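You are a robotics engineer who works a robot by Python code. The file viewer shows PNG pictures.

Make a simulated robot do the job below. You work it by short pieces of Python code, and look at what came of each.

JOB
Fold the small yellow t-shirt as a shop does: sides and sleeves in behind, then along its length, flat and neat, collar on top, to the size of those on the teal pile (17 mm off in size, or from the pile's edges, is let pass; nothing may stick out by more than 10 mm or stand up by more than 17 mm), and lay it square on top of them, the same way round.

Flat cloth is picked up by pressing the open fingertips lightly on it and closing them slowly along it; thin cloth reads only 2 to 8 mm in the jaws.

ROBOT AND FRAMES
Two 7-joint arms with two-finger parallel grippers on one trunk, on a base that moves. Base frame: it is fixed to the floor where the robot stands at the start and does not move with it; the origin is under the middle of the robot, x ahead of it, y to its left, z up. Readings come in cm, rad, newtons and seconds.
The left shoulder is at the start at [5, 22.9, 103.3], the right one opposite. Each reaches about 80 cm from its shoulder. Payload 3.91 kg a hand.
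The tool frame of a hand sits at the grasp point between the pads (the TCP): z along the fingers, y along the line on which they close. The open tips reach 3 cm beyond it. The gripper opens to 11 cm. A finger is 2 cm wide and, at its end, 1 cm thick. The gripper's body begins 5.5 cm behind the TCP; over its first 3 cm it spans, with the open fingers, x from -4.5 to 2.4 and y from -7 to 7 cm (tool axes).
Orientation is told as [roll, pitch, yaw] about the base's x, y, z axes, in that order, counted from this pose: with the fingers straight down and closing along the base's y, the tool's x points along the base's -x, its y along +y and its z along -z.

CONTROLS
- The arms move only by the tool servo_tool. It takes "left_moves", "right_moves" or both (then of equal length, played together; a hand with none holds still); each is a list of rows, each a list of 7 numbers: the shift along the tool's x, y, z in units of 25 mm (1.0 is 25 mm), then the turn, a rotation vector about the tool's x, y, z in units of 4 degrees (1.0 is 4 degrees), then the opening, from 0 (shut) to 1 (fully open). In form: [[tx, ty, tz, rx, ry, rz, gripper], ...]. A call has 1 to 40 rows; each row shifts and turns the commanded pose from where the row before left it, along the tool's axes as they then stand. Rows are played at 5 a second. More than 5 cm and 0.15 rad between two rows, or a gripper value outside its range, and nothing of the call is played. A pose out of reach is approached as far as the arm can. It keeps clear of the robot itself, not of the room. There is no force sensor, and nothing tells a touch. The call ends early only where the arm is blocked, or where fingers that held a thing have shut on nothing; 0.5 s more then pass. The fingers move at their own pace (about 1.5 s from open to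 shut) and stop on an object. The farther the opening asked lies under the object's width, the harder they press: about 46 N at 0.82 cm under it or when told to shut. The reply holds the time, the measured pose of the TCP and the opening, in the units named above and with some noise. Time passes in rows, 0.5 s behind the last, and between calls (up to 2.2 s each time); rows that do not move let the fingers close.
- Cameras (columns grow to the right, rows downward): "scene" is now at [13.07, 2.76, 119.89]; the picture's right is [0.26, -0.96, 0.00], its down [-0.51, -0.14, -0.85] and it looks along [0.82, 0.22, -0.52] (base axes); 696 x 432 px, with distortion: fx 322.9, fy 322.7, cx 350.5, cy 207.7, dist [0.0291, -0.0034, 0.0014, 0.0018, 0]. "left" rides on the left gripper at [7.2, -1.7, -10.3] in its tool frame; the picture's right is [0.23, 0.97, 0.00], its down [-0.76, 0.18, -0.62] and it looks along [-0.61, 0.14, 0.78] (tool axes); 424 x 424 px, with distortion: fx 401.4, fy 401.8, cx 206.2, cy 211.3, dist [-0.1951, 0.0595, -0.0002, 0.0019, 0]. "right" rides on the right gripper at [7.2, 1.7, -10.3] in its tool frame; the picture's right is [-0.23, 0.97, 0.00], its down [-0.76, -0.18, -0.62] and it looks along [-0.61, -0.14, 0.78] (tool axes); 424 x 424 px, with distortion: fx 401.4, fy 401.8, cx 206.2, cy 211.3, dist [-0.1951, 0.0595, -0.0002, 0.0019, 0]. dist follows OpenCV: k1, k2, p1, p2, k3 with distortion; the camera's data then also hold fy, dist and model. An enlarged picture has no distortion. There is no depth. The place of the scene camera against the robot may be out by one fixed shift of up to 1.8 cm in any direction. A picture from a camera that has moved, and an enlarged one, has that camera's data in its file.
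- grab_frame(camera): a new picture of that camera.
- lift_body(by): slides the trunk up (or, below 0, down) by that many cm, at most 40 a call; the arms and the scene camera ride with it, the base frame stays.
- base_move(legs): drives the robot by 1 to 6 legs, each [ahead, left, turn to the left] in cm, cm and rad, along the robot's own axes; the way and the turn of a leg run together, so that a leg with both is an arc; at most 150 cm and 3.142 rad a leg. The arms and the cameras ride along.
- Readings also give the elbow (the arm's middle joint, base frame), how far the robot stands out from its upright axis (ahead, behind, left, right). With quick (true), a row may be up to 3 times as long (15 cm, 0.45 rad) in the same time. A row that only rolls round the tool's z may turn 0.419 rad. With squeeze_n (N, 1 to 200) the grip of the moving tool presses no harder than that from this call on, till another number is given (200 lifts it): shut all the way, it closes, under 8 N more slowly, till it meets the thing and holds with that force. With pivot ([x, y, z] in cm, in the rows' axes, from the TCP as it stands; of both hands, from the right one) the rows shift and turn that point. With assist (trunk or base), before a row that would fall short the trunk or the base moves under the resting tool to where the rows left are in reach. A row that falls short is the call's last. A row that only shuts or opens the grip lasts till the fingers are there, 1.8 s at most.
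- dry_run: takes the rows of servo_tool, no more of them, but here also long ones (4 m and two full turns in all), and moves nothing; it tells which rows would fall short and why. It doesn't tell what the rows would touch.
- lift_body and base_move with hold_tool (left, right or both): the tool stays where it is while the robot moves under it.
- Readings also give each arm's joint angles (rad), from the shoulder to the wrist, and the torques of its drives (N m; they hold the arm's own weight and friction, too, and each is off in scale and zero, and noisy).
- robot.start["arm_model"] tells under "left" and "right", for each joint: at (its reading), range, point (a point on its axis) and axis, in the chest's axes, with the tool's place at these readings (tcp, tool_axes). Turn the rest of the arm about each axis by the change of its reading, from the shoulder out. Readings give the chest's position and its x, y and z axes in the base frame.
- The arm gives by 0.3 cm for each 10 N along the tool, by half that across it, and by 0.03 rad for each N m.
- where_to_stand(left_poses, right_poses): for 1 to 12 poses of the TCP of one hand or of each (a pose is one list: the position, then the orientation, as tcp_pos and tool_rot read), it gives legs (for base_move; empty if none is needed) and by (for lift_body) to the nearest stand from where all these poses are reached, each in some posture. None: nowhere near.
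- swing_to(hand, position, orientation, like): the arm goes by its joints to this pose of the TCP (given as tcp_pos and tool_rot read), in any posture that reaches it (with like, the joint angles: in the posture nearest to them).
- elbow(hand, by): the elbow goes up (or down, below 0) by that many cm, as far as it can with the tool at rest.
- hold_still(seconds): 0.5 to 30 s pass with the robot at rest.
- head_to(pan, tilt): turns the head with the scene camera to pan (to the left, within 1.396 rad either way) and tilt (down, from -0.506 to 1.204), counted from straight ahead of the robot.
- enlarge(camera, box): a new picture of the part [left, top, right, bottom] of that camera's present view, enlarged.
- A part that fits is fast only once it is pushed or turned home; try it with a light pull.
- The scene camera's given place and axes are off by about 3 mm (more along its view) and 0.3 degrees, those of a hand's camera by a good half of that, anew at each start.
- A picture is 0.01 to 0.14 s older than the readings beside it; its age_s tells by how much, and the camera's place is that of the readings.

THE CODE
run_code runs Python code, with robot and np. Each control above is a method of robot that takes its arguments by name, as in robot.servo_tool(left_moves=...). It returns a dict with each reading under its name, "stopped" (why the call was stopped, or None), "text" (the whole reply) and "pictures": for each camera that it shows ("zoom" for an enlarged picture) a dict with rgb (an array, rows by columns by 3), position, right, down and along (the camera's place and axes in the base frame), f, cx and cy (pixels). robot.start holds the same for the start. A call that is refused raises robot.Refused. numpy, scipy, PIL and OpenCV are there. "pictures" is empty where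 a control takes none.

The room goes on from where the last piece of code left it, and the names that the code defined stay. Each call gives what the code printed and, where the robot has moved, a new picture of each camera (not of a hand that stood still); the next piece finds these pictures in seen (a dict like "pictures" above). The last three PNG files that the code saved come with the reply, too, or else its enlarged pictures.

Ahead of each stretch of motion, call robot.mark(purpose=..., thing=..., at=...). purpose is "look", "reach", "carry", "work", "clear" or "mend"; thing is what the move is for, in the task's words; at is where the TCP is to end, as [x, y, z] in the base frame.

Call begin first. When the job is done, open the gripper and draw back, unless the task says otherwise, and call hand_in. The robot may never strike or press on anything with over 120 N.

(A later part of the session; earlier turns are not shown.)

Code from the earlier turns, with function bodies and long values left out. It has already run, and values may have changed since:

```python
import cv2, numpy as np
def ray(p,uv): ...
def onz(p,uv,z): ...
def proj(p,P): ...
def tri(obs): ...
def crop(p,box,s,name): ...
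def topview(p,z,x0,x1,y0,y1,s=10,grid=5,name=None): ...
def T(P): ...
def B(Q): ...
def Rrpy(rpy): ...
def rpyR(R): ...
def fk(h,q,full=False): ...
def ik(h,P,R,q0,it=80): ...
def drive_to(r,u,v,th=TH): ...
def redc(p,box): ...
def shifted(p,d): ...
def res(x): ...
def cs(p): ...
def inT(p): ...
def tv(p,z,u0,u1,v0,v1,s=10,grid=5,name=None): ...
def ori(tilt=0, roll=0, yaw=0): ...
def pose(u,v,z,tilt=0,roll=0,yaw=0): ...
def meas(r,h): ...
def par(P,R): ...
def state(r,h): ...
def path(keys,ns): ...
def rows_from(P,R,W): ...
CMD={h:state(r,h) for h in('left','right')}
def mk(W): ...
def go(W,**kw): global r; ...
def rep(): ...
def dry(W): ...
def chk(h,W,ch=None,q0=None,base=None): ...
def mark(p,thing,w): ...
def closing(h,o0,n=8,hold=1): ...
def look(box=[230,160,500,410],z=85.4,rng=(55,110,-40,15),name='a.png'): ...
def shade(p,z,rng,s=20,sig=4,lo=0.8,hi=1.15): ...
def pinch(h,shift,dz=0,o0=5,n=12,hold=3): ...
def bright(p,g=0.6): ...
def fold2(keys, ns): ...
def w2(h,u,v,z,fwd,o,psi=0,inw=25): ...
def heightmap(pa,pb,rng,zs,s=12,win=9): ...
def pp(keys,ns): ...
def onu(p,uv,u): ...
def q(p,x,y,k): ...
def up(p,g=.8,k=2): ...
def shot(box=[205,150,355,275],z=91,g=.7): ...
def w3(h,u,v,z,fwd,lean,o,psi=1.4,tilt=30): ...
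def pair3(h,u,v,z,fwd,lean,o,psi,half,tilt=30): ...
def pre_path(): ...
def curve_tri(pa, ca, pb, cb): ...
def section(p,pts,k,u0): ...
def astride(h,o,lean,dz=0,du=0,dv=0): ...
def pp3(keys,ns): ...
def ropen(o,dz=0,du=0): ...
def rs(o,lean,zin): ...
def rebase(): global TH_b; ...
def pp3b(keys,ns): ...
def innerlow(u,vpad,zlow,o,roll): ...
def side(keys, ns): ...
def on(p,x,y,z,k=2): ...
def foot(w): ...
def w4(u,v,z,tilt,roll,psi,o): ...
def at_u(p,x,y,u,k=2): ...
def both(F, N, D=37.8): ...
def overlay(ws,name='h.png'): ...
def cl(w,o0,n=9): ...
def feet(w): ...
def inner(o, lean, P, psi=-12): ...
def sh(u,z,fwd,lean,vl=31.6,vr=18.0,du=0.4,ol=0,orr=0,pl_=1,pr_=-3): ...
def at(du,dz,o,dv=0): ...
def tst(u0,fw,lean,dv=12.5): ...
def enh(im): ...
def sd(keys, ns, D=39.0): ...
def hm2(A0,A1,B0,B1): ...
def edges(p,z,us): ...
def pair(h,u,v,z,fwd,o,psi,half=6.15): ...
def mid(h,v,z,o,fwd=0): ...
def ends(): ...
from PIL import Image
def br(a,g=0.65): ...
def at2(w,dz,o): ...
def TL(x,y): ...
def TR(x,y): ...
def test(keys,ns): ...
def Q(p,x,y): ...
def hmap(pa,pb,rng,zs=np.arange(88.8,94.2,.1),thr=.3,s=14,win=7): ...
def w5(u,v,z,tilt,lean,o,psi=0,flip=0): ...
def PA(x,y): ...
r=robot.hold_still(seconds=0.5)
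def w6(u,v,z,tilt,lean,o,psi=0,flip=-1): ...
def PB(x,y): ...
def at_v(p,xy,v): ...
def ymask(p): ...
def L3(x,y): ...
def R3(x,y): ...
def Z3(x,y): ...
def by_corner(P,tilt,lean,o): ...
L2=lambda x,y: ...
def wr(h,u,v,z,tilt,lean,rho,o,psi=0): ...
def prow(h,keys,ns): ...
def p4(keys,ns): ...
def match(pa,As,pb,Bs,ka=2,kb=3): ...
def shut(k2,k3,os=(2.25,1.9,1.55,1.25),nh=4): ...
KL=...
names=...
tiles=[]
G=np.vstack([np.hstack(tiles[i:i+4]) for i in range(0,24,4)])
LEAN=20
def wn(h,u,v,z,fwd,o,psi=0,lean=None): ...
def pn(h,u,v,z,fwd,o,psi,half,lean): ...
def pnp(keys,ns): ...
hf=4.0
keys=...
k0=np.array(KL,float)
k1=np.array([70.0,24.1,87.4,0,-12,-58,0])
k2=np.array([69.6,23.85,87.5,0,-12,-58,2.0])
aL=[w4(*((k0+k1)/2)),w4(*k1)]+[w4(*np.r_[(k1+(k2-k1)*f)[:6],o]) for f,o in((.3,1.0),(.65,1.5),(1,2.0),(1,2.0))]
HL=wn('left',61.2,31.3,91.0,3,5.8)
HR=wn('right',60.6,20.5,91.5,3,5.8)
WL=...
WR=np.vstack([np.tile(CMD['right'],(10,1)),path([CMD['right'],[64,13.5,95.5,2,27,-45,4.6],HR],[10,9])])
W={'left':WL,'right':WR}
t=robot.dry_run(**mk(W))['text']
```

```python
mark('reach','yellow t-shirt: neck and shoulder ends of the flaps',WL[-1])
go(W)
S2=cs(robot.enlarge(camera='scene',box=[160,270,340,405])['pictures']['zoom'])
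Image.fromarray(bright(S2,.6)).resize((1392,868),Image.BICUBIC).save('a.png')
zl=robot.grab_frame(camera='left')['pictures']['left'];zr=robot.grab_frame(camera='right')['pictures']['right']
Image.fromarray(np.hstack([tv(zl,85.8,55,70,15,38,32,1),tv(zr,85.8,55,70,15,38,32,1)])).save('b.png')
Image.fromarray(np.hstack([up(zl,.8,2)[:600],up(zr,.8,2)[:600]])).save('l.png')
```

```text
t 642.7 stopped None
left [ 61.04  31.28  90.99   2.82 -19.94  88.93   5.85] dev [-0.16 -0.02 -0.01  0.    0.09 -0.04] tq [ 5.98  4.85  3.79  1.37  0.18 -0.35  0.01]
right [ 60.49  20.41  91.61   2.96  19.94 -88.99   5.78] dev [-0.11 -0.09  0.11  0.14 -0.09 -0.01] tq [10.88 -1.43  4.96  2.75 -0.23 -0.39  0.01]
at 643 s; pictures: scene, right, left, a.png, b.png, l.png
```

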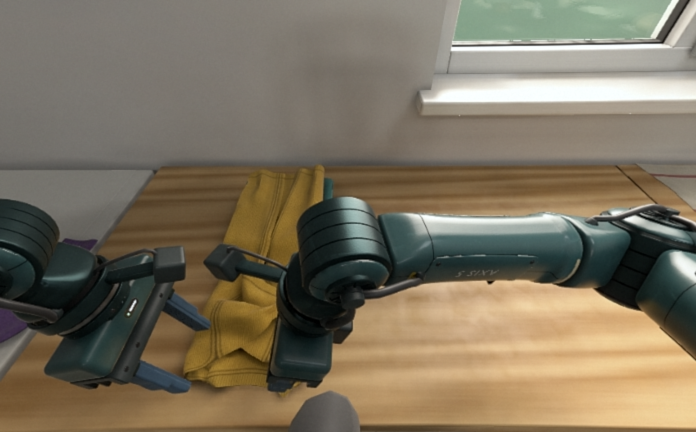

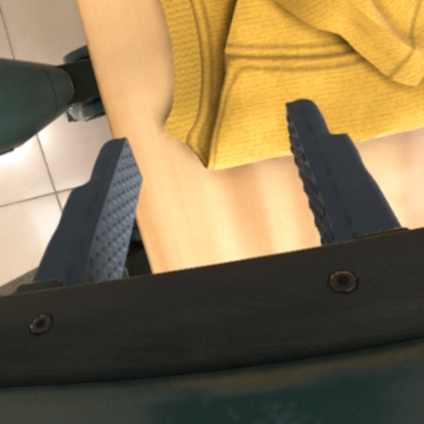

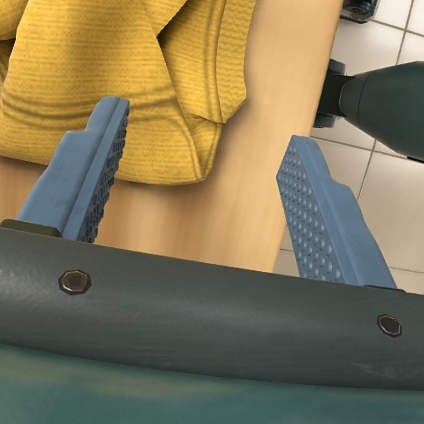

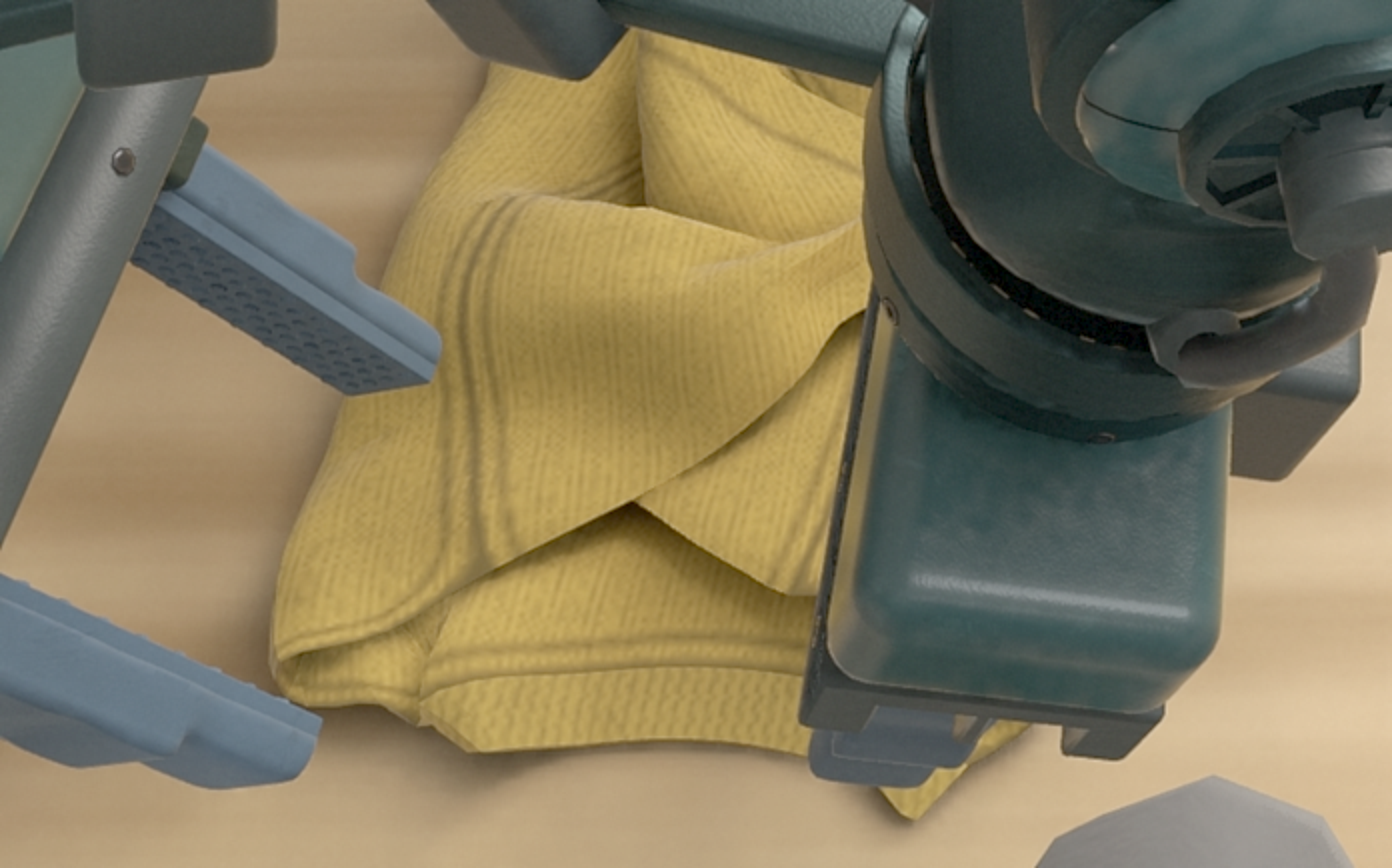

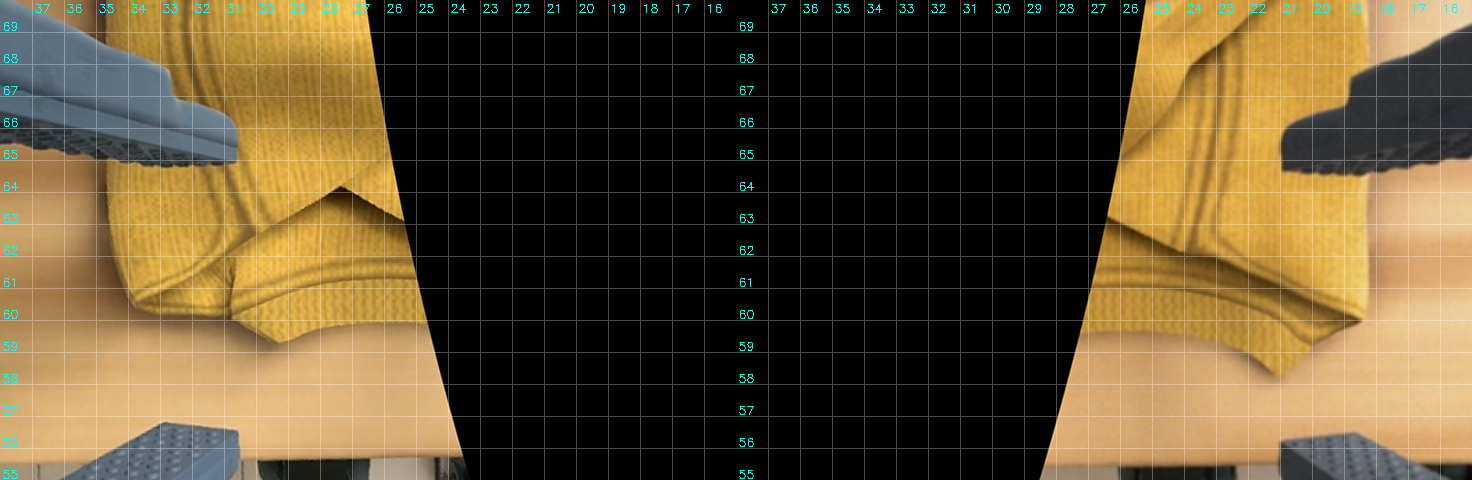

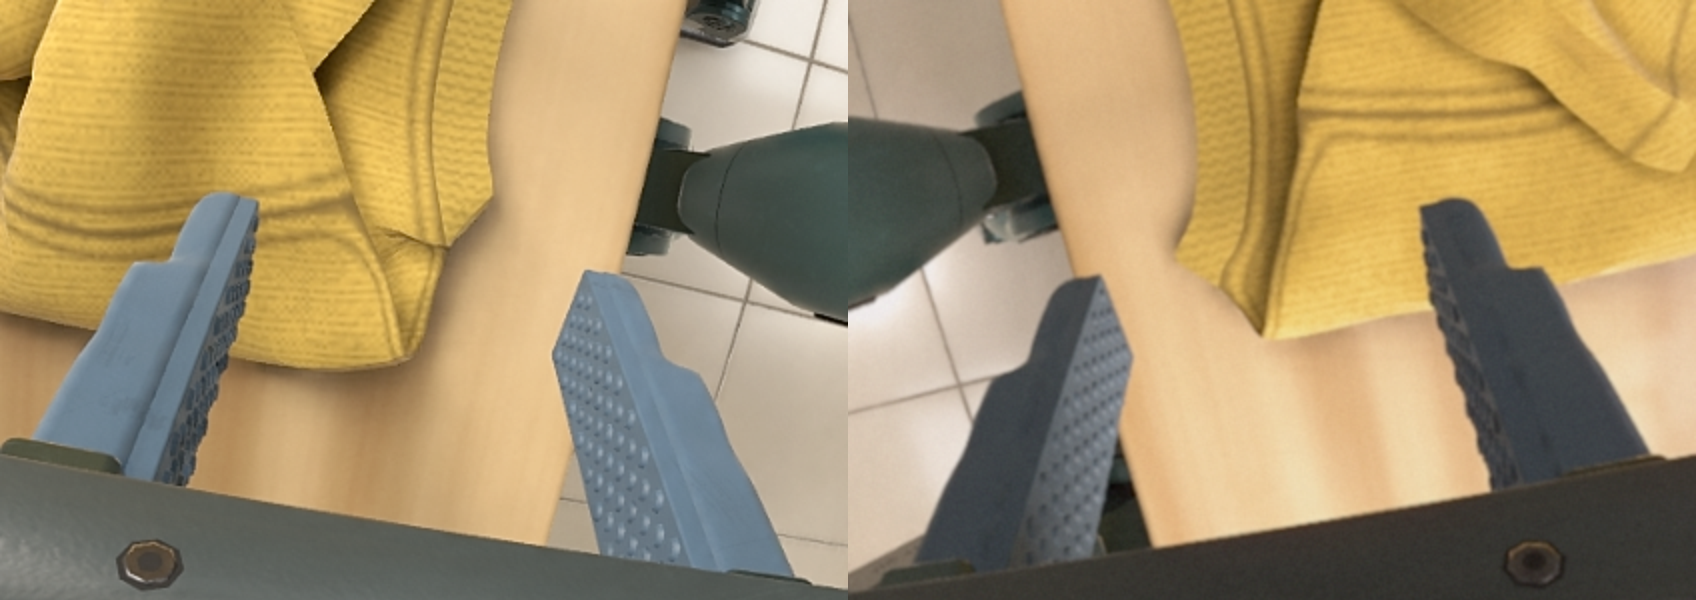

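```python
LEAN=30
def shutn(h,uf,v,z0,z1,o0,fwd,n=8,nh=4):
    out=[]
    for o in np.linspace(o0,1.3,n+1)[1:]:
        f=(o0-o)/o0;out.append(wn(h,uf-o/2,v,z0+(z1-z0)*f,fwd,o))
    return np.array(out+[wn(h,uf-0.3,v,z1,fwd,0)]*nh)
GL=wn('left',65.1-3.35,29.35,85.52,2.5,6.7)
WL=np.vstack([path([CMD['left'],GL+[0,0.3,2.6,0,0,0,0],GL+[0,0,0.5,0,0,0,0],GL],[4,3,2]),shutn('left',65.1,29.35,85.52,85.58,6.7,2.5)])
HR2=wn('right',60.7,22.6,89.5,0,6.5)
WR=path([CMD['right'],HR2],[6]);WR=np.vstack([WR,np.tile(WR[-1],(len(WL)-6,1))])
W={'left':WL,'right':WR};print(np.round(feet(GL),2))
t=robot.dry_run(**mk(W))['text'];print(t)
if 'every row' in t:
    mark('work','yellow t-shirt: pinch neck and left flap together',WL[-1])
    go(W,squeeze_n=25)
    S2=cs(robot.enlarge(camera='scene',box=[160,310,310,405])['pictures']['zoom'])
    Image.fromarray(bright(S2,.6)).resize((1392,868),Image.BICUBIC).save('a.png')
    zl=robot.grab_frame(camera='left')['pictures']['left'];zr=robot.grab_frame(camera='right')['pictures']['right']
    Image.fromarray(np.hstack([up(zl,.8,2)[:600],up(zr,.8,2)[:600]])).save('l.png')
```

```text
[[65.12 30.22 85.17]
 [65.08 28.48 86.17]
 [66.07 28.48 86.21]
 [66.12 30.22 85.21]
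 [58.42 30.22 84.87]
 [58.38 28.48 85.87]
 [57.38 28.48 85.83]
 [57.43 30.22 84.83]]
every row is in reach
t 647.2 stopped None
left [ 64.76  29.3   85.66   2.32 -30.27  88.47   0.48] dev [-0.04 -0.05  0.08  0.16 -0.24 -0.28] tq [ 5.99  5.4   3.49  2.33  0.25 -0.2   0.09]
right [ 60.62  22.54  89.67   0.15  30.08 -89.86   6.49] dev [-0.08 -0.06  0.17  0.15  0.08  0.14] tq [10.95 -2.22  4.97  3.23 -0.11 -0.49  0.05]
at 648 s; pictures: scene, right, left, a.png, l.png
```

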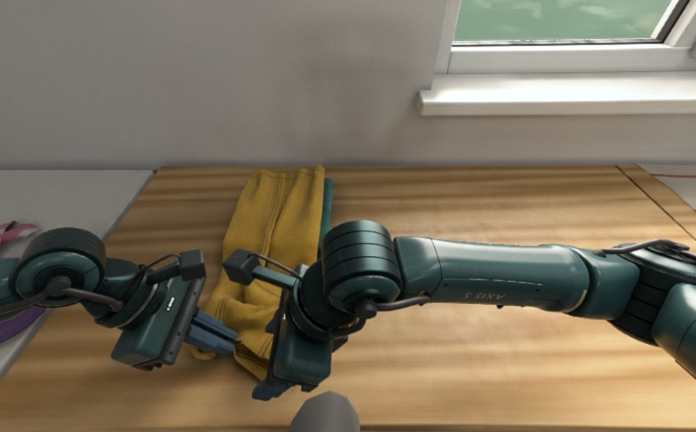

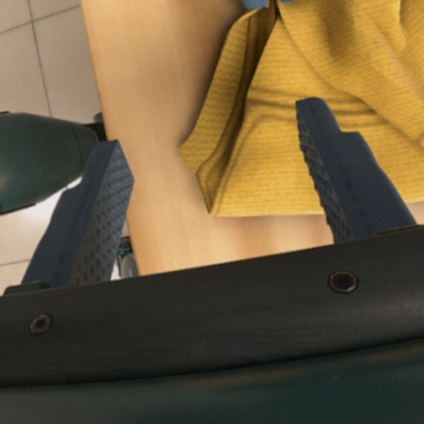

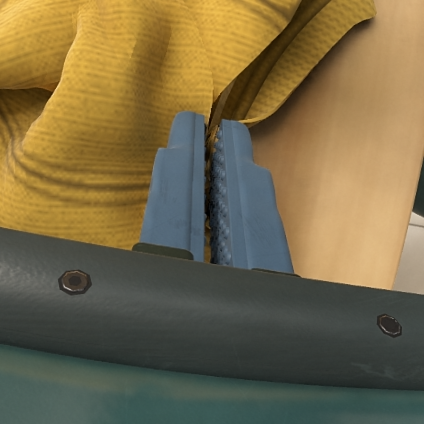

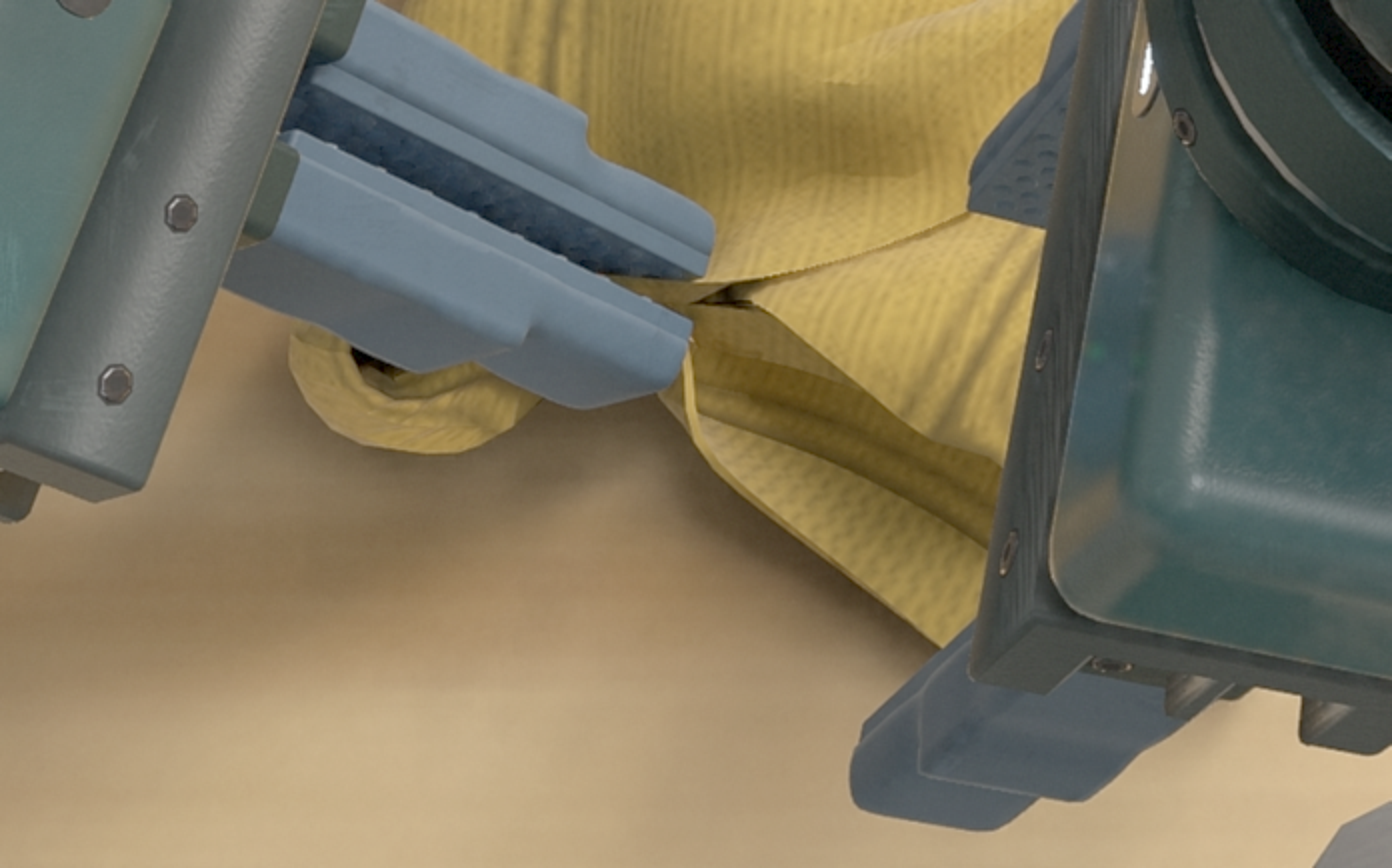

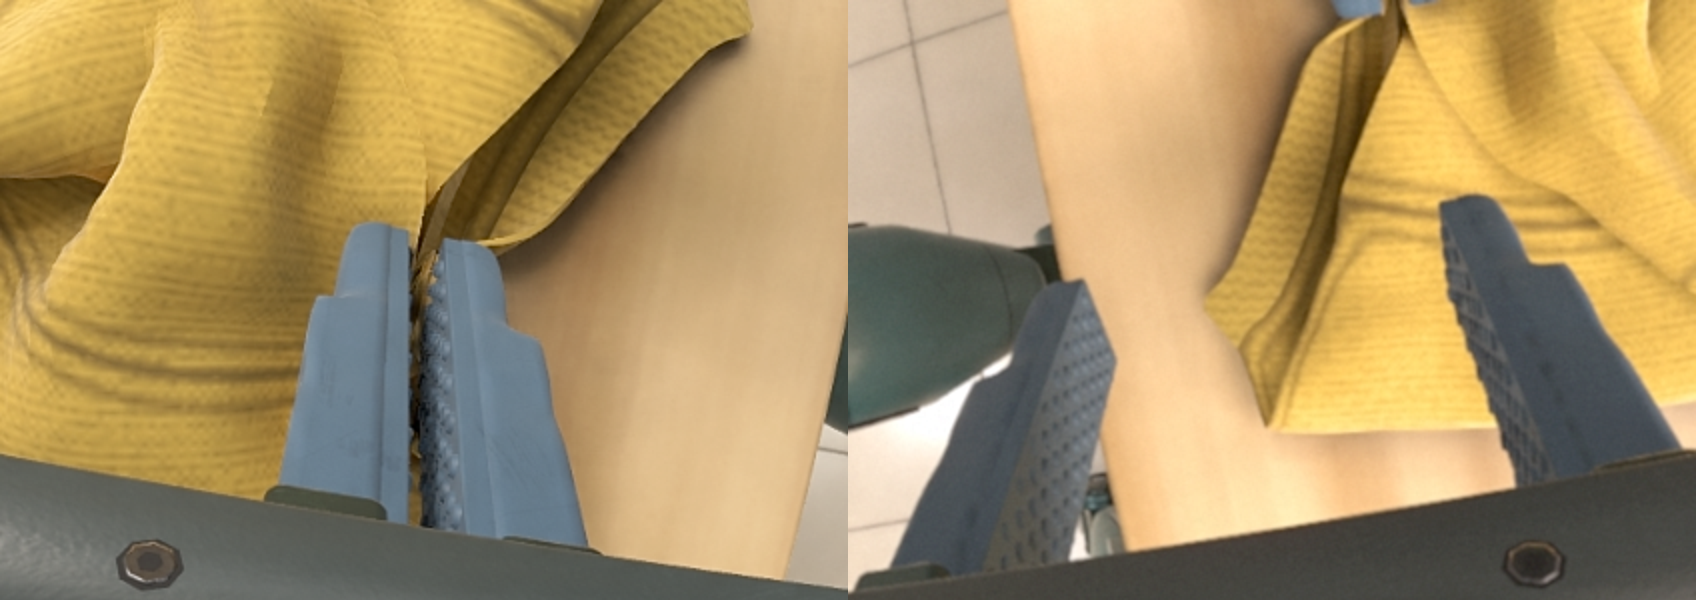

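```python
Image.fromarray(np.hstack([tv(zr,z,55,70,15,31,40,1) for z in(85.3,86.3)])).save('b.png')
R2=lambda x,y:q(zr,x-848,y,2);L2=lambda x,y:q(zl,x,y,2)
for n,obs in [('R collar tip',[R2(1204,297),L2(751,33)])]:
    X,e=tri(obs);print(n,np.round(T(X),1),np.round(e,1))
zb=robot.enlarge(camera='left',box=[170,70,290,190])['pictures']['zoom'];Image.fromarray(up(zb,.7,2)).save('l.png')
```

```text
R collar tip [59.  22.8 85.5] [2.3 2.7]
at 648 s; pictures: b.png, l.png
```

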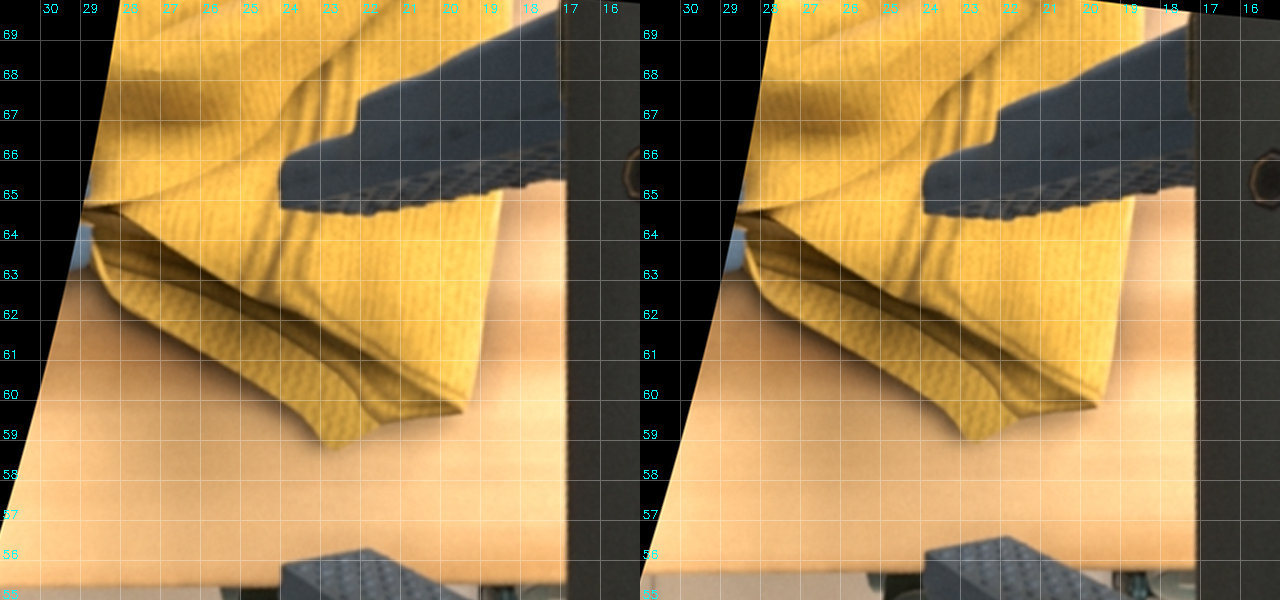

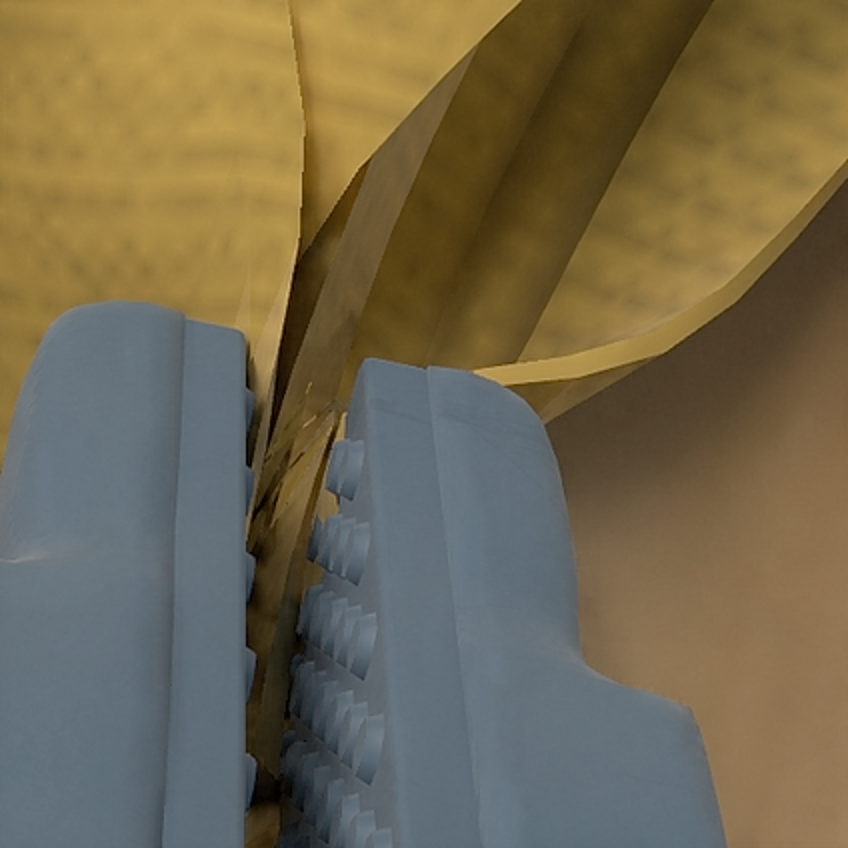

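```python
import time
zs=robot.grab_frame(camera='scene')['pictures']['scene']
Image.fromarray(zs['rgb']).resize((1392,864),Image.BICUBIC).save('a.png')
pr=robot.grab_frame(camera='right')['pictures']['right']
pl=robot.grab_frame(camera='left')['pictures']['left']
Image.fromarray(pr['rgb']).resize((848,848),Image.BICUBIC).save('b.png')
Image.fromarray(pl['rgb']).resize((848,848),Image.BICUBIC).save('c.png')
print(feet(CMD['right']));print(feet(CMD['left']))
```

```text
[[57.45 21.73 89.  ]
 [57.45 23.47 90.  ]
 [56.45 23.47 90.  ]
 [56.45 21.73 89.  ]
 [63.95 21.73 89.  ]
 [63.95 23.47 90.  ]
 [64.95 23.47 90.  ]
 [64.95 21.73 89.  ]]
[[64.82 30.22 85.08]
 [64.78 28.48 86.08]
 [65.78 28.48 86.12]
 [65.82 30.22 85.12]
 [64.82 30.22 85.08]
 [64.78 28.48 86.08]
 [63.78 28.48 86.04]
 [63.82 30.22 85.04]]
at 648 s; pictures: a.png, b.png, c.png
```

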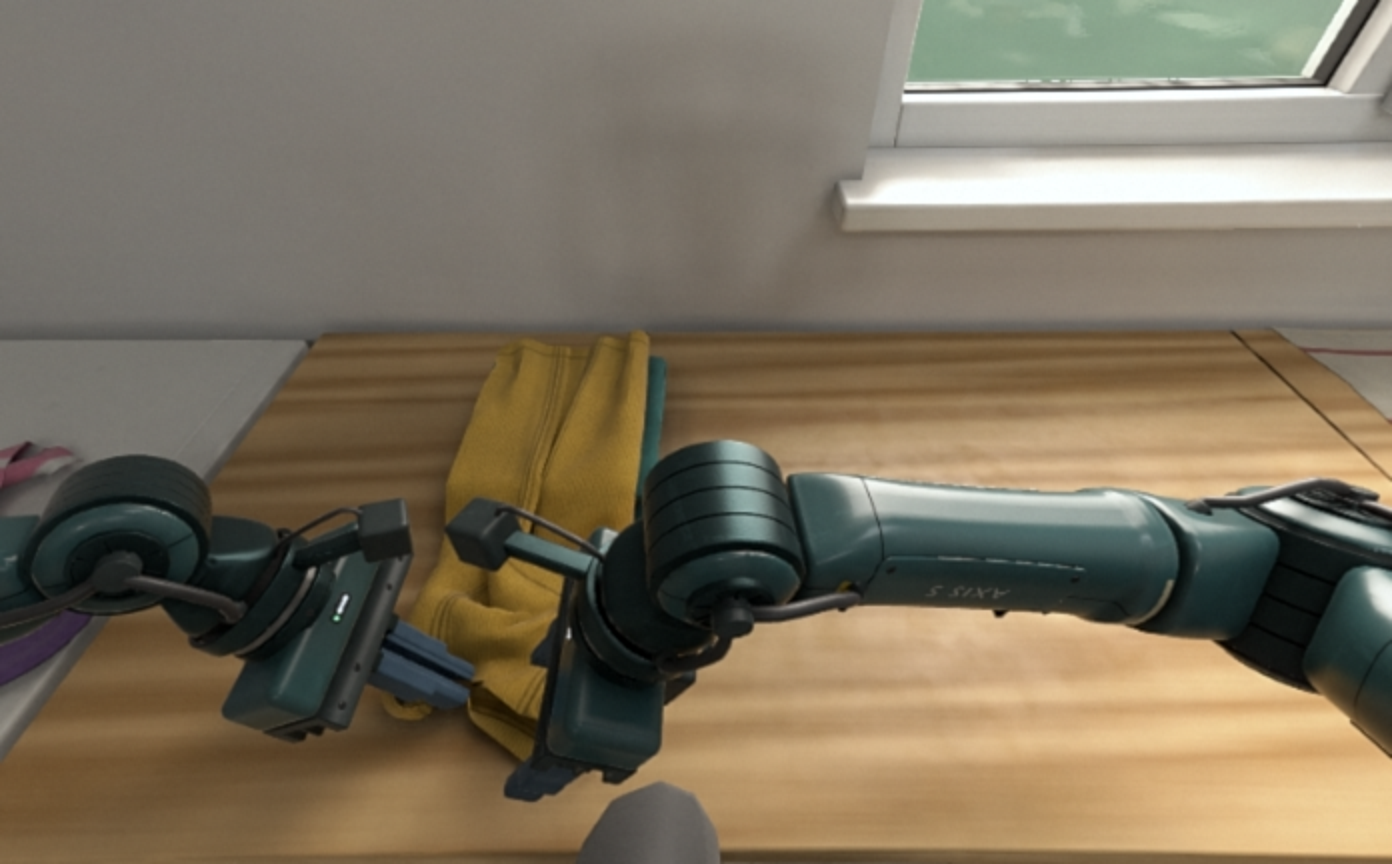

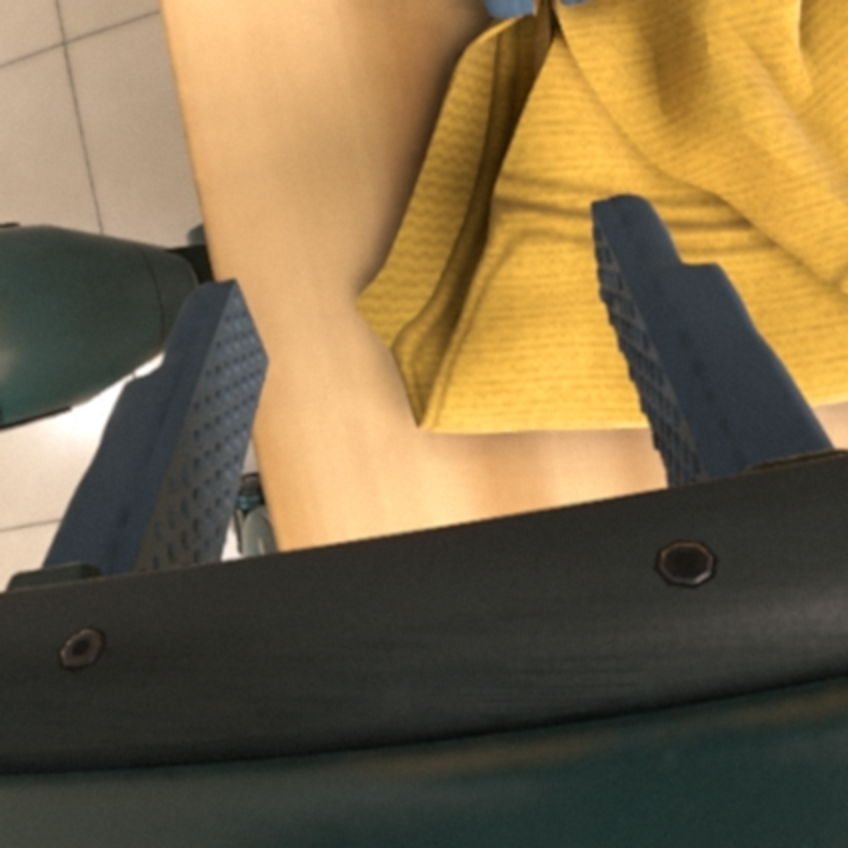

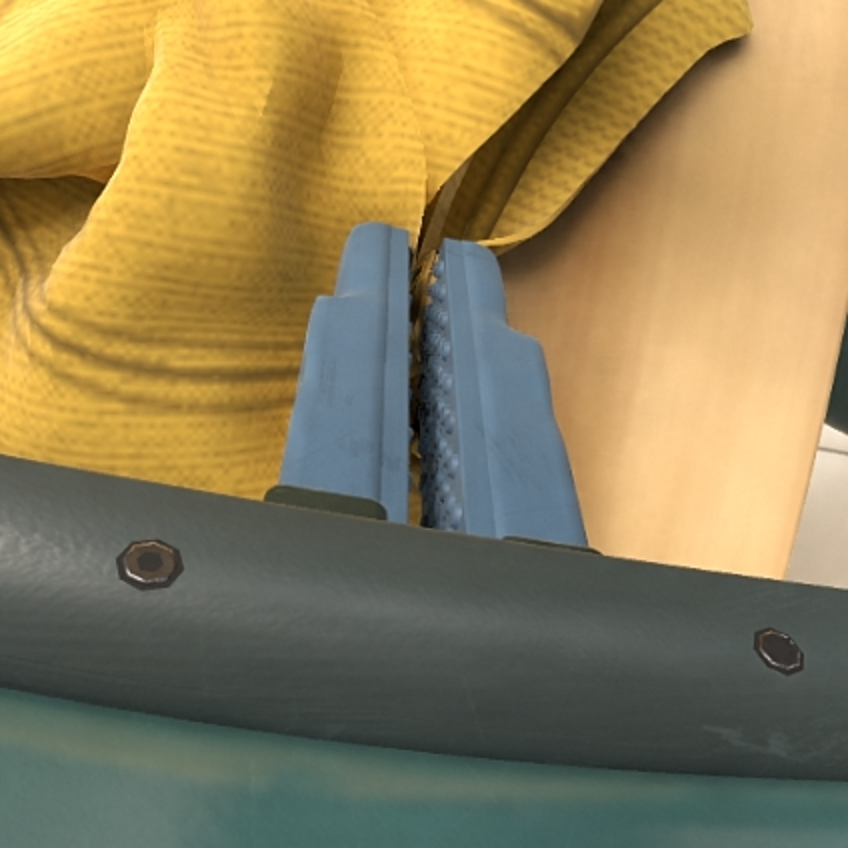

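```python
tv(pr,85.5,55,75,14,36,40,1,'a.png')
tv(pl,85.5,55,75,18,40,40,1,'b.png')
```

```text
at 648 s; pictures: a.png, b.png
```

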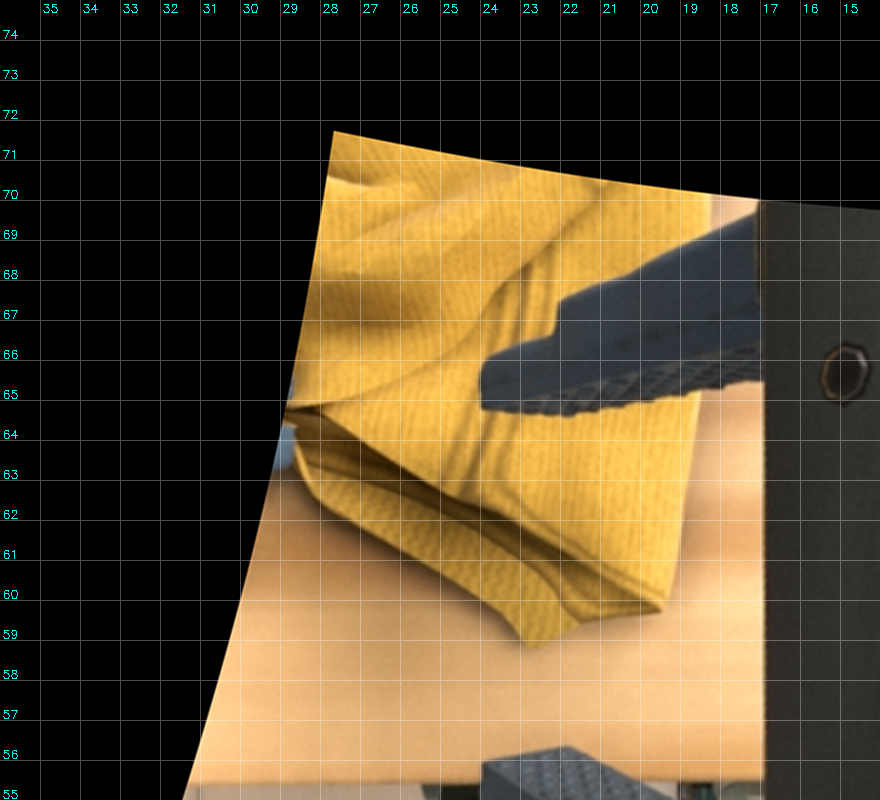

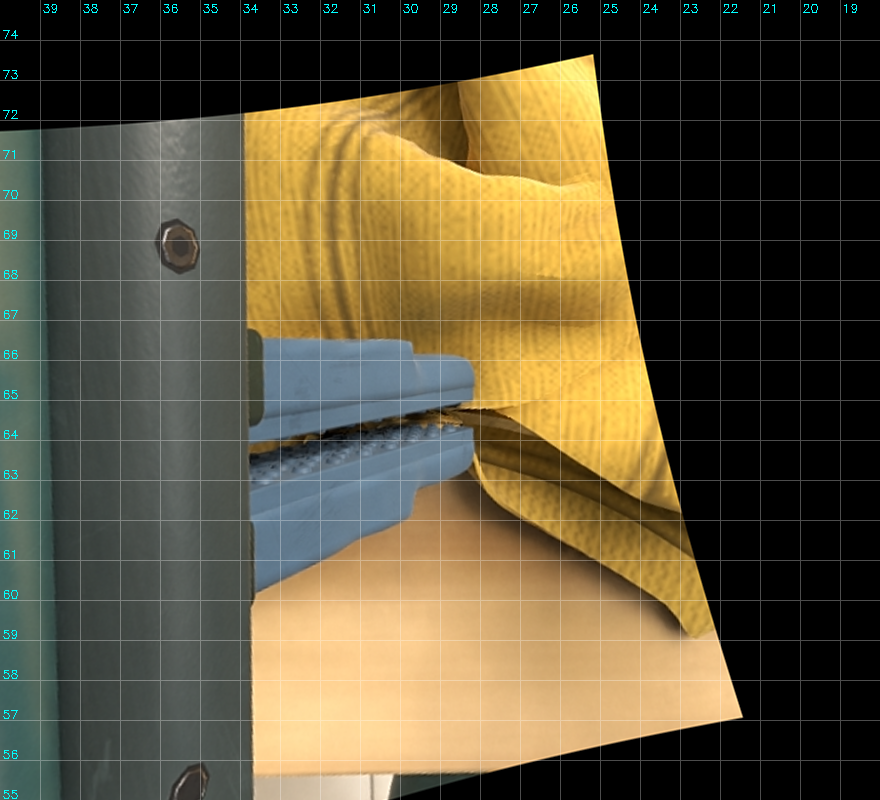

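```python
keys=[[60.7,22.6,89.5,0,30],[60.9,23.9,87.2,1.5,35],[60.9,24.2,85.66,2.0,36],[60.9,23.3,85.6,2.0,33],[60.9,22.4,85.55,2.0,30]]
A=path(keys,[3,4,4,4])
Wr=np.array([wn('right',a[0],a[1],a[2],a[3],6.5,0,a[4]) for a in A])
print(feet(Wr[6]));print(feet(Wr[-1]))
d=robot.dry_run(**mk({'right':Wr}));print(d['text'][:600])
```

```text
[[57.67 23.39 84.96]
 [57.63 25.01 86.13]
 [56.63 25.01 86.1 ]
 [56.67 23.39 84.92]
 [64.17 23.39 85.19]
 [64.13 25.01 86.36]
 [65.13 25.01 86.4 ]
 [65.17 23.39 85.22]]
[[57.67 21.53 84.94]
 [57.63 23.27 85.94]
 [56.64 23.27 85.9 ]
 [56.67 21.53 84.9 ]
 [64.17 21.53 85.16]
 [64.13 23.27 86.16]
 [65.13 23.27 86.2 ]
 [65.16 21.53 85.2 ]]
every row is in reach
at 648 s; pictures: scene
```

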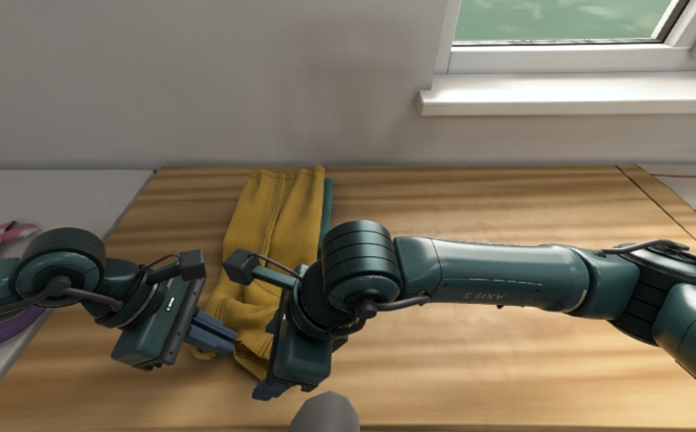

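```python
mark('reach','small yellow t-shirt (right shoulder at the collar)',Wr[-1])
go({'right':Wr})
pr=r['pictures']['right']
pl=robot.grab_frame(camera='left')['pictures']['left']
tv(pr,85.5,55,75,14,36,40,1,'a.png')
Image.fromarray(up(pr)).save('b.png');Image.fromarray(up(pl)).save('c.png')
```

```text
t 651.0 stopped None
left [ 64.76  29.29  85.65   2.41 -30.27  88.42   0.51] dev [-0.04 -0.06  0.07  0.24 -0.25 -0.33] tq [ 6.41  5.04  3.57  1.92  0.12 -0.12  0.04]
right [ 60.85  22.35  85.76   1.78  30.07 -88.72   6.49] dev [-0.05 -0.05  0.21  0.05  0.06  0.28] tq [10.76 -2.39  4.21  3.32 -0.03 -0.22  0.14]
Traceback (most recent call last):
  File "code285", line 3, in <module>
    pr=r['pictures']['right']
       ~~~~~~~~~~~~~^^^^^^^^^
KeyError: 'right'
at 651 s; pictures: scene, right
```

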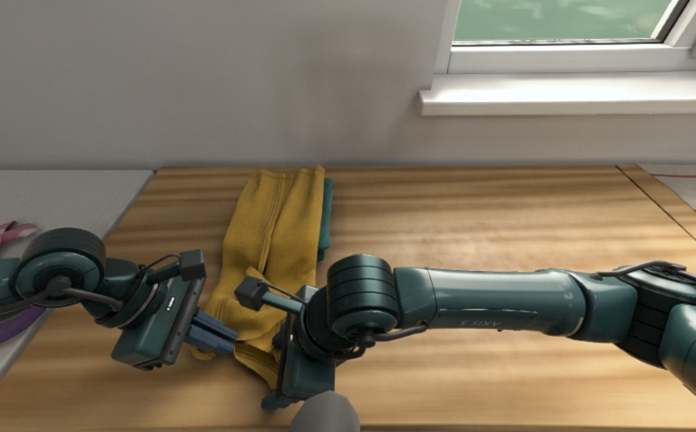

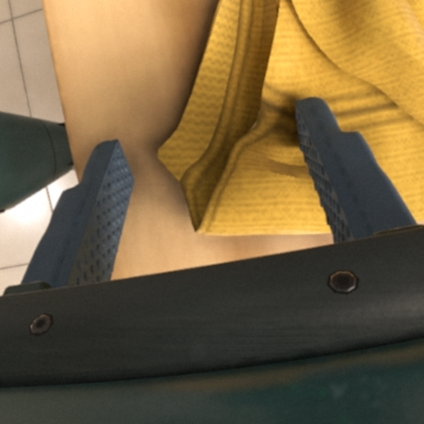

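```python
pr=seen['right']
pl=robot.grab_frame(camera='left')['pictures']['left']
tv(pr,85.5,55,75,14,36,40,1,'a.png')
Image.fromarray(up(pr)).save('b.png');Image.fromarray(up(pl)).save('c.png')
```

```text
at 651 s; pictures: a.png, b.png, c.png
```

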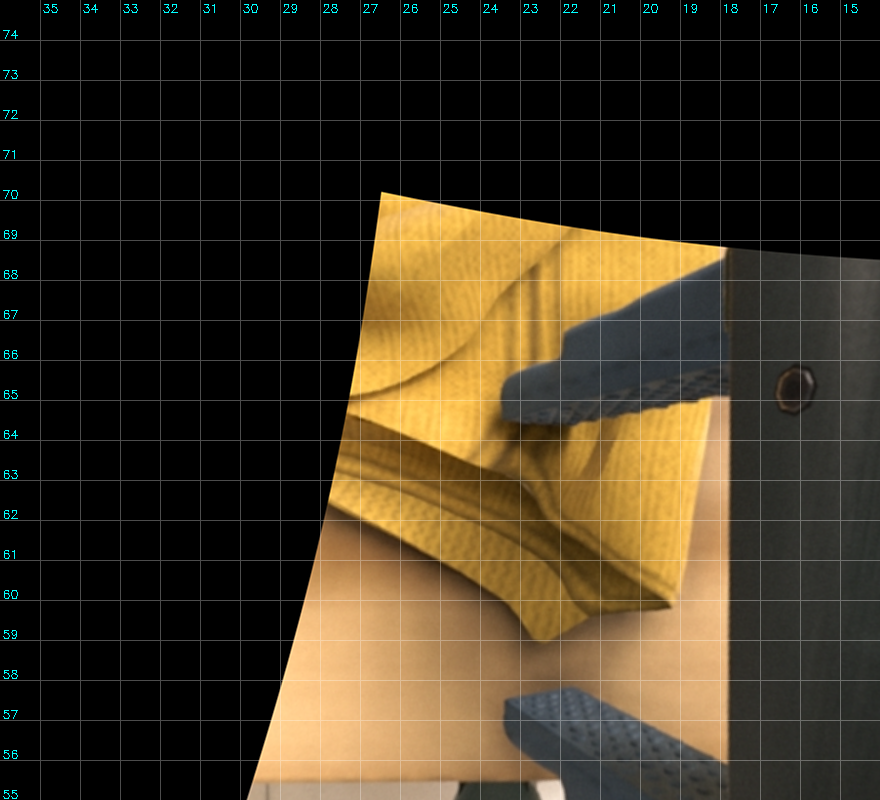

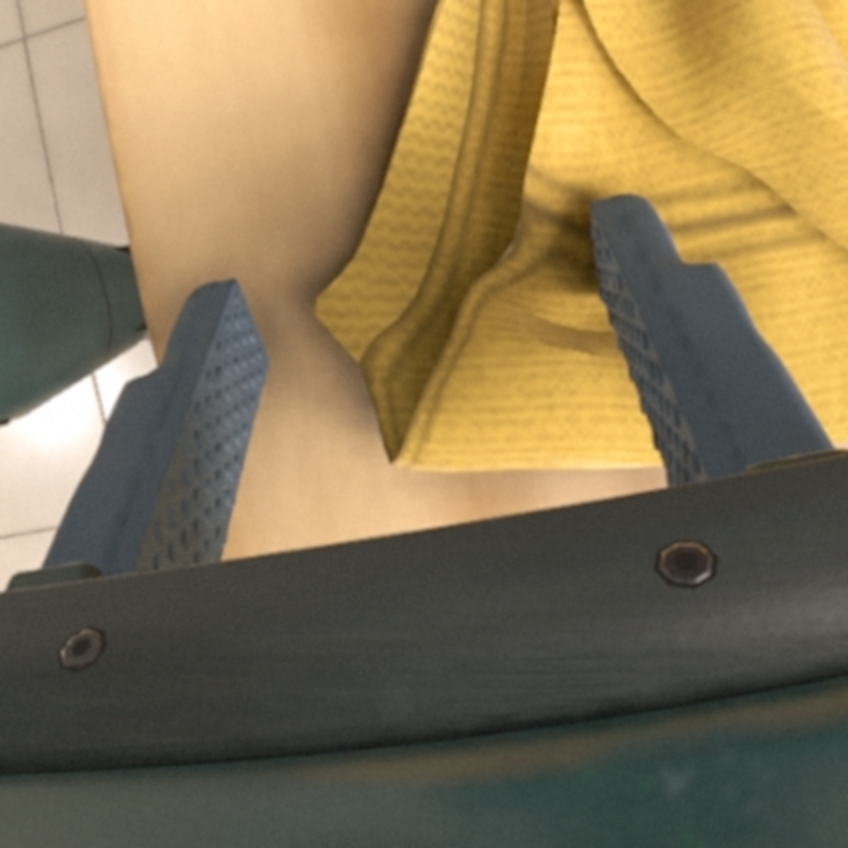

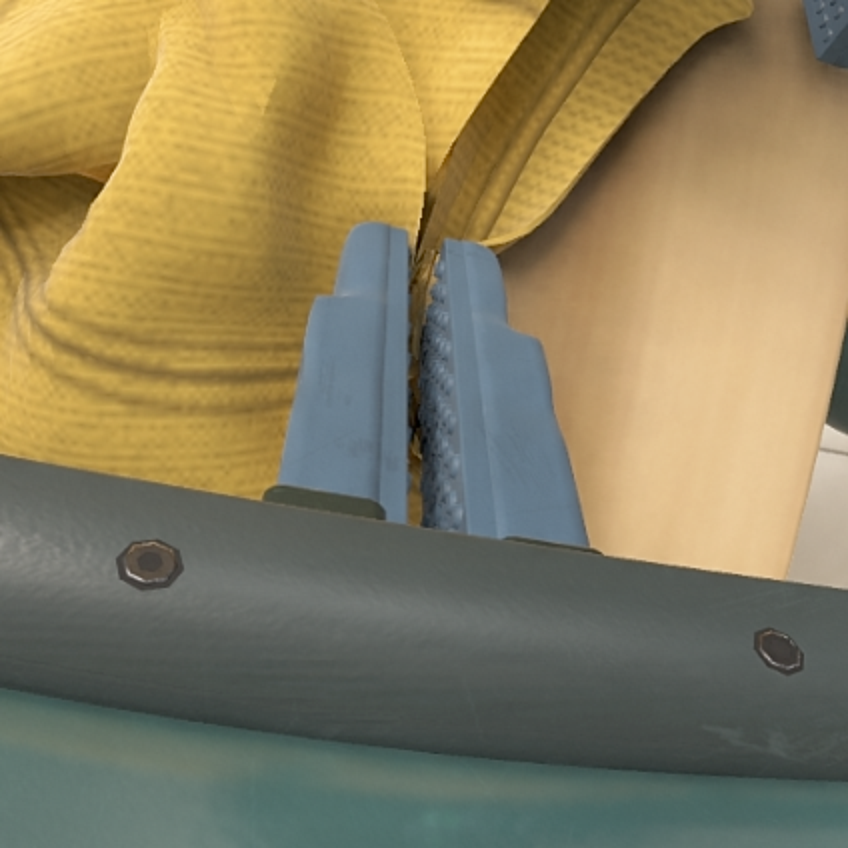

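```python
Wr=shutn('right',64.15,22.4,85.52,85.55,6.5,2.0)
mark('reach','small yellow t-shirt (right shoulder at the collar)',Wr[-1])
go({'right':Wr})
pr=robot.grab_frame(camera='right')['pictures']['right']
pl=robot.grab_frame(camera='left')['pictures']['left']
tv(pr,85.5,55,75,14,36,40,1,'a.png')
Image.fromarray(up(pr)).save('b.png');Image.fromarray(up(pl)).save('c.png')
```

```text
t 653.9 stopped None
left [ 64.75  29.28  85.66   2.41 -30.27  88.42   0.51] dev [-0.05 -0.07  0.08  0.24 -0.25 -0.33] tq [ 6.34  5.17  3.56  1.89  0.11 -0.07  0.03]
right [ 63.74  22.36  85.83   1.83  30.35 -88.82   0.37] dev [-0.11 -0.04  0.28  0.1   0.34  0.18] tq [10.32 -0.74  4.37  3.16 -0.09 -0.1   0.03]
at 654 s; pictures: scene, right, a.png, b.png, c.png
```

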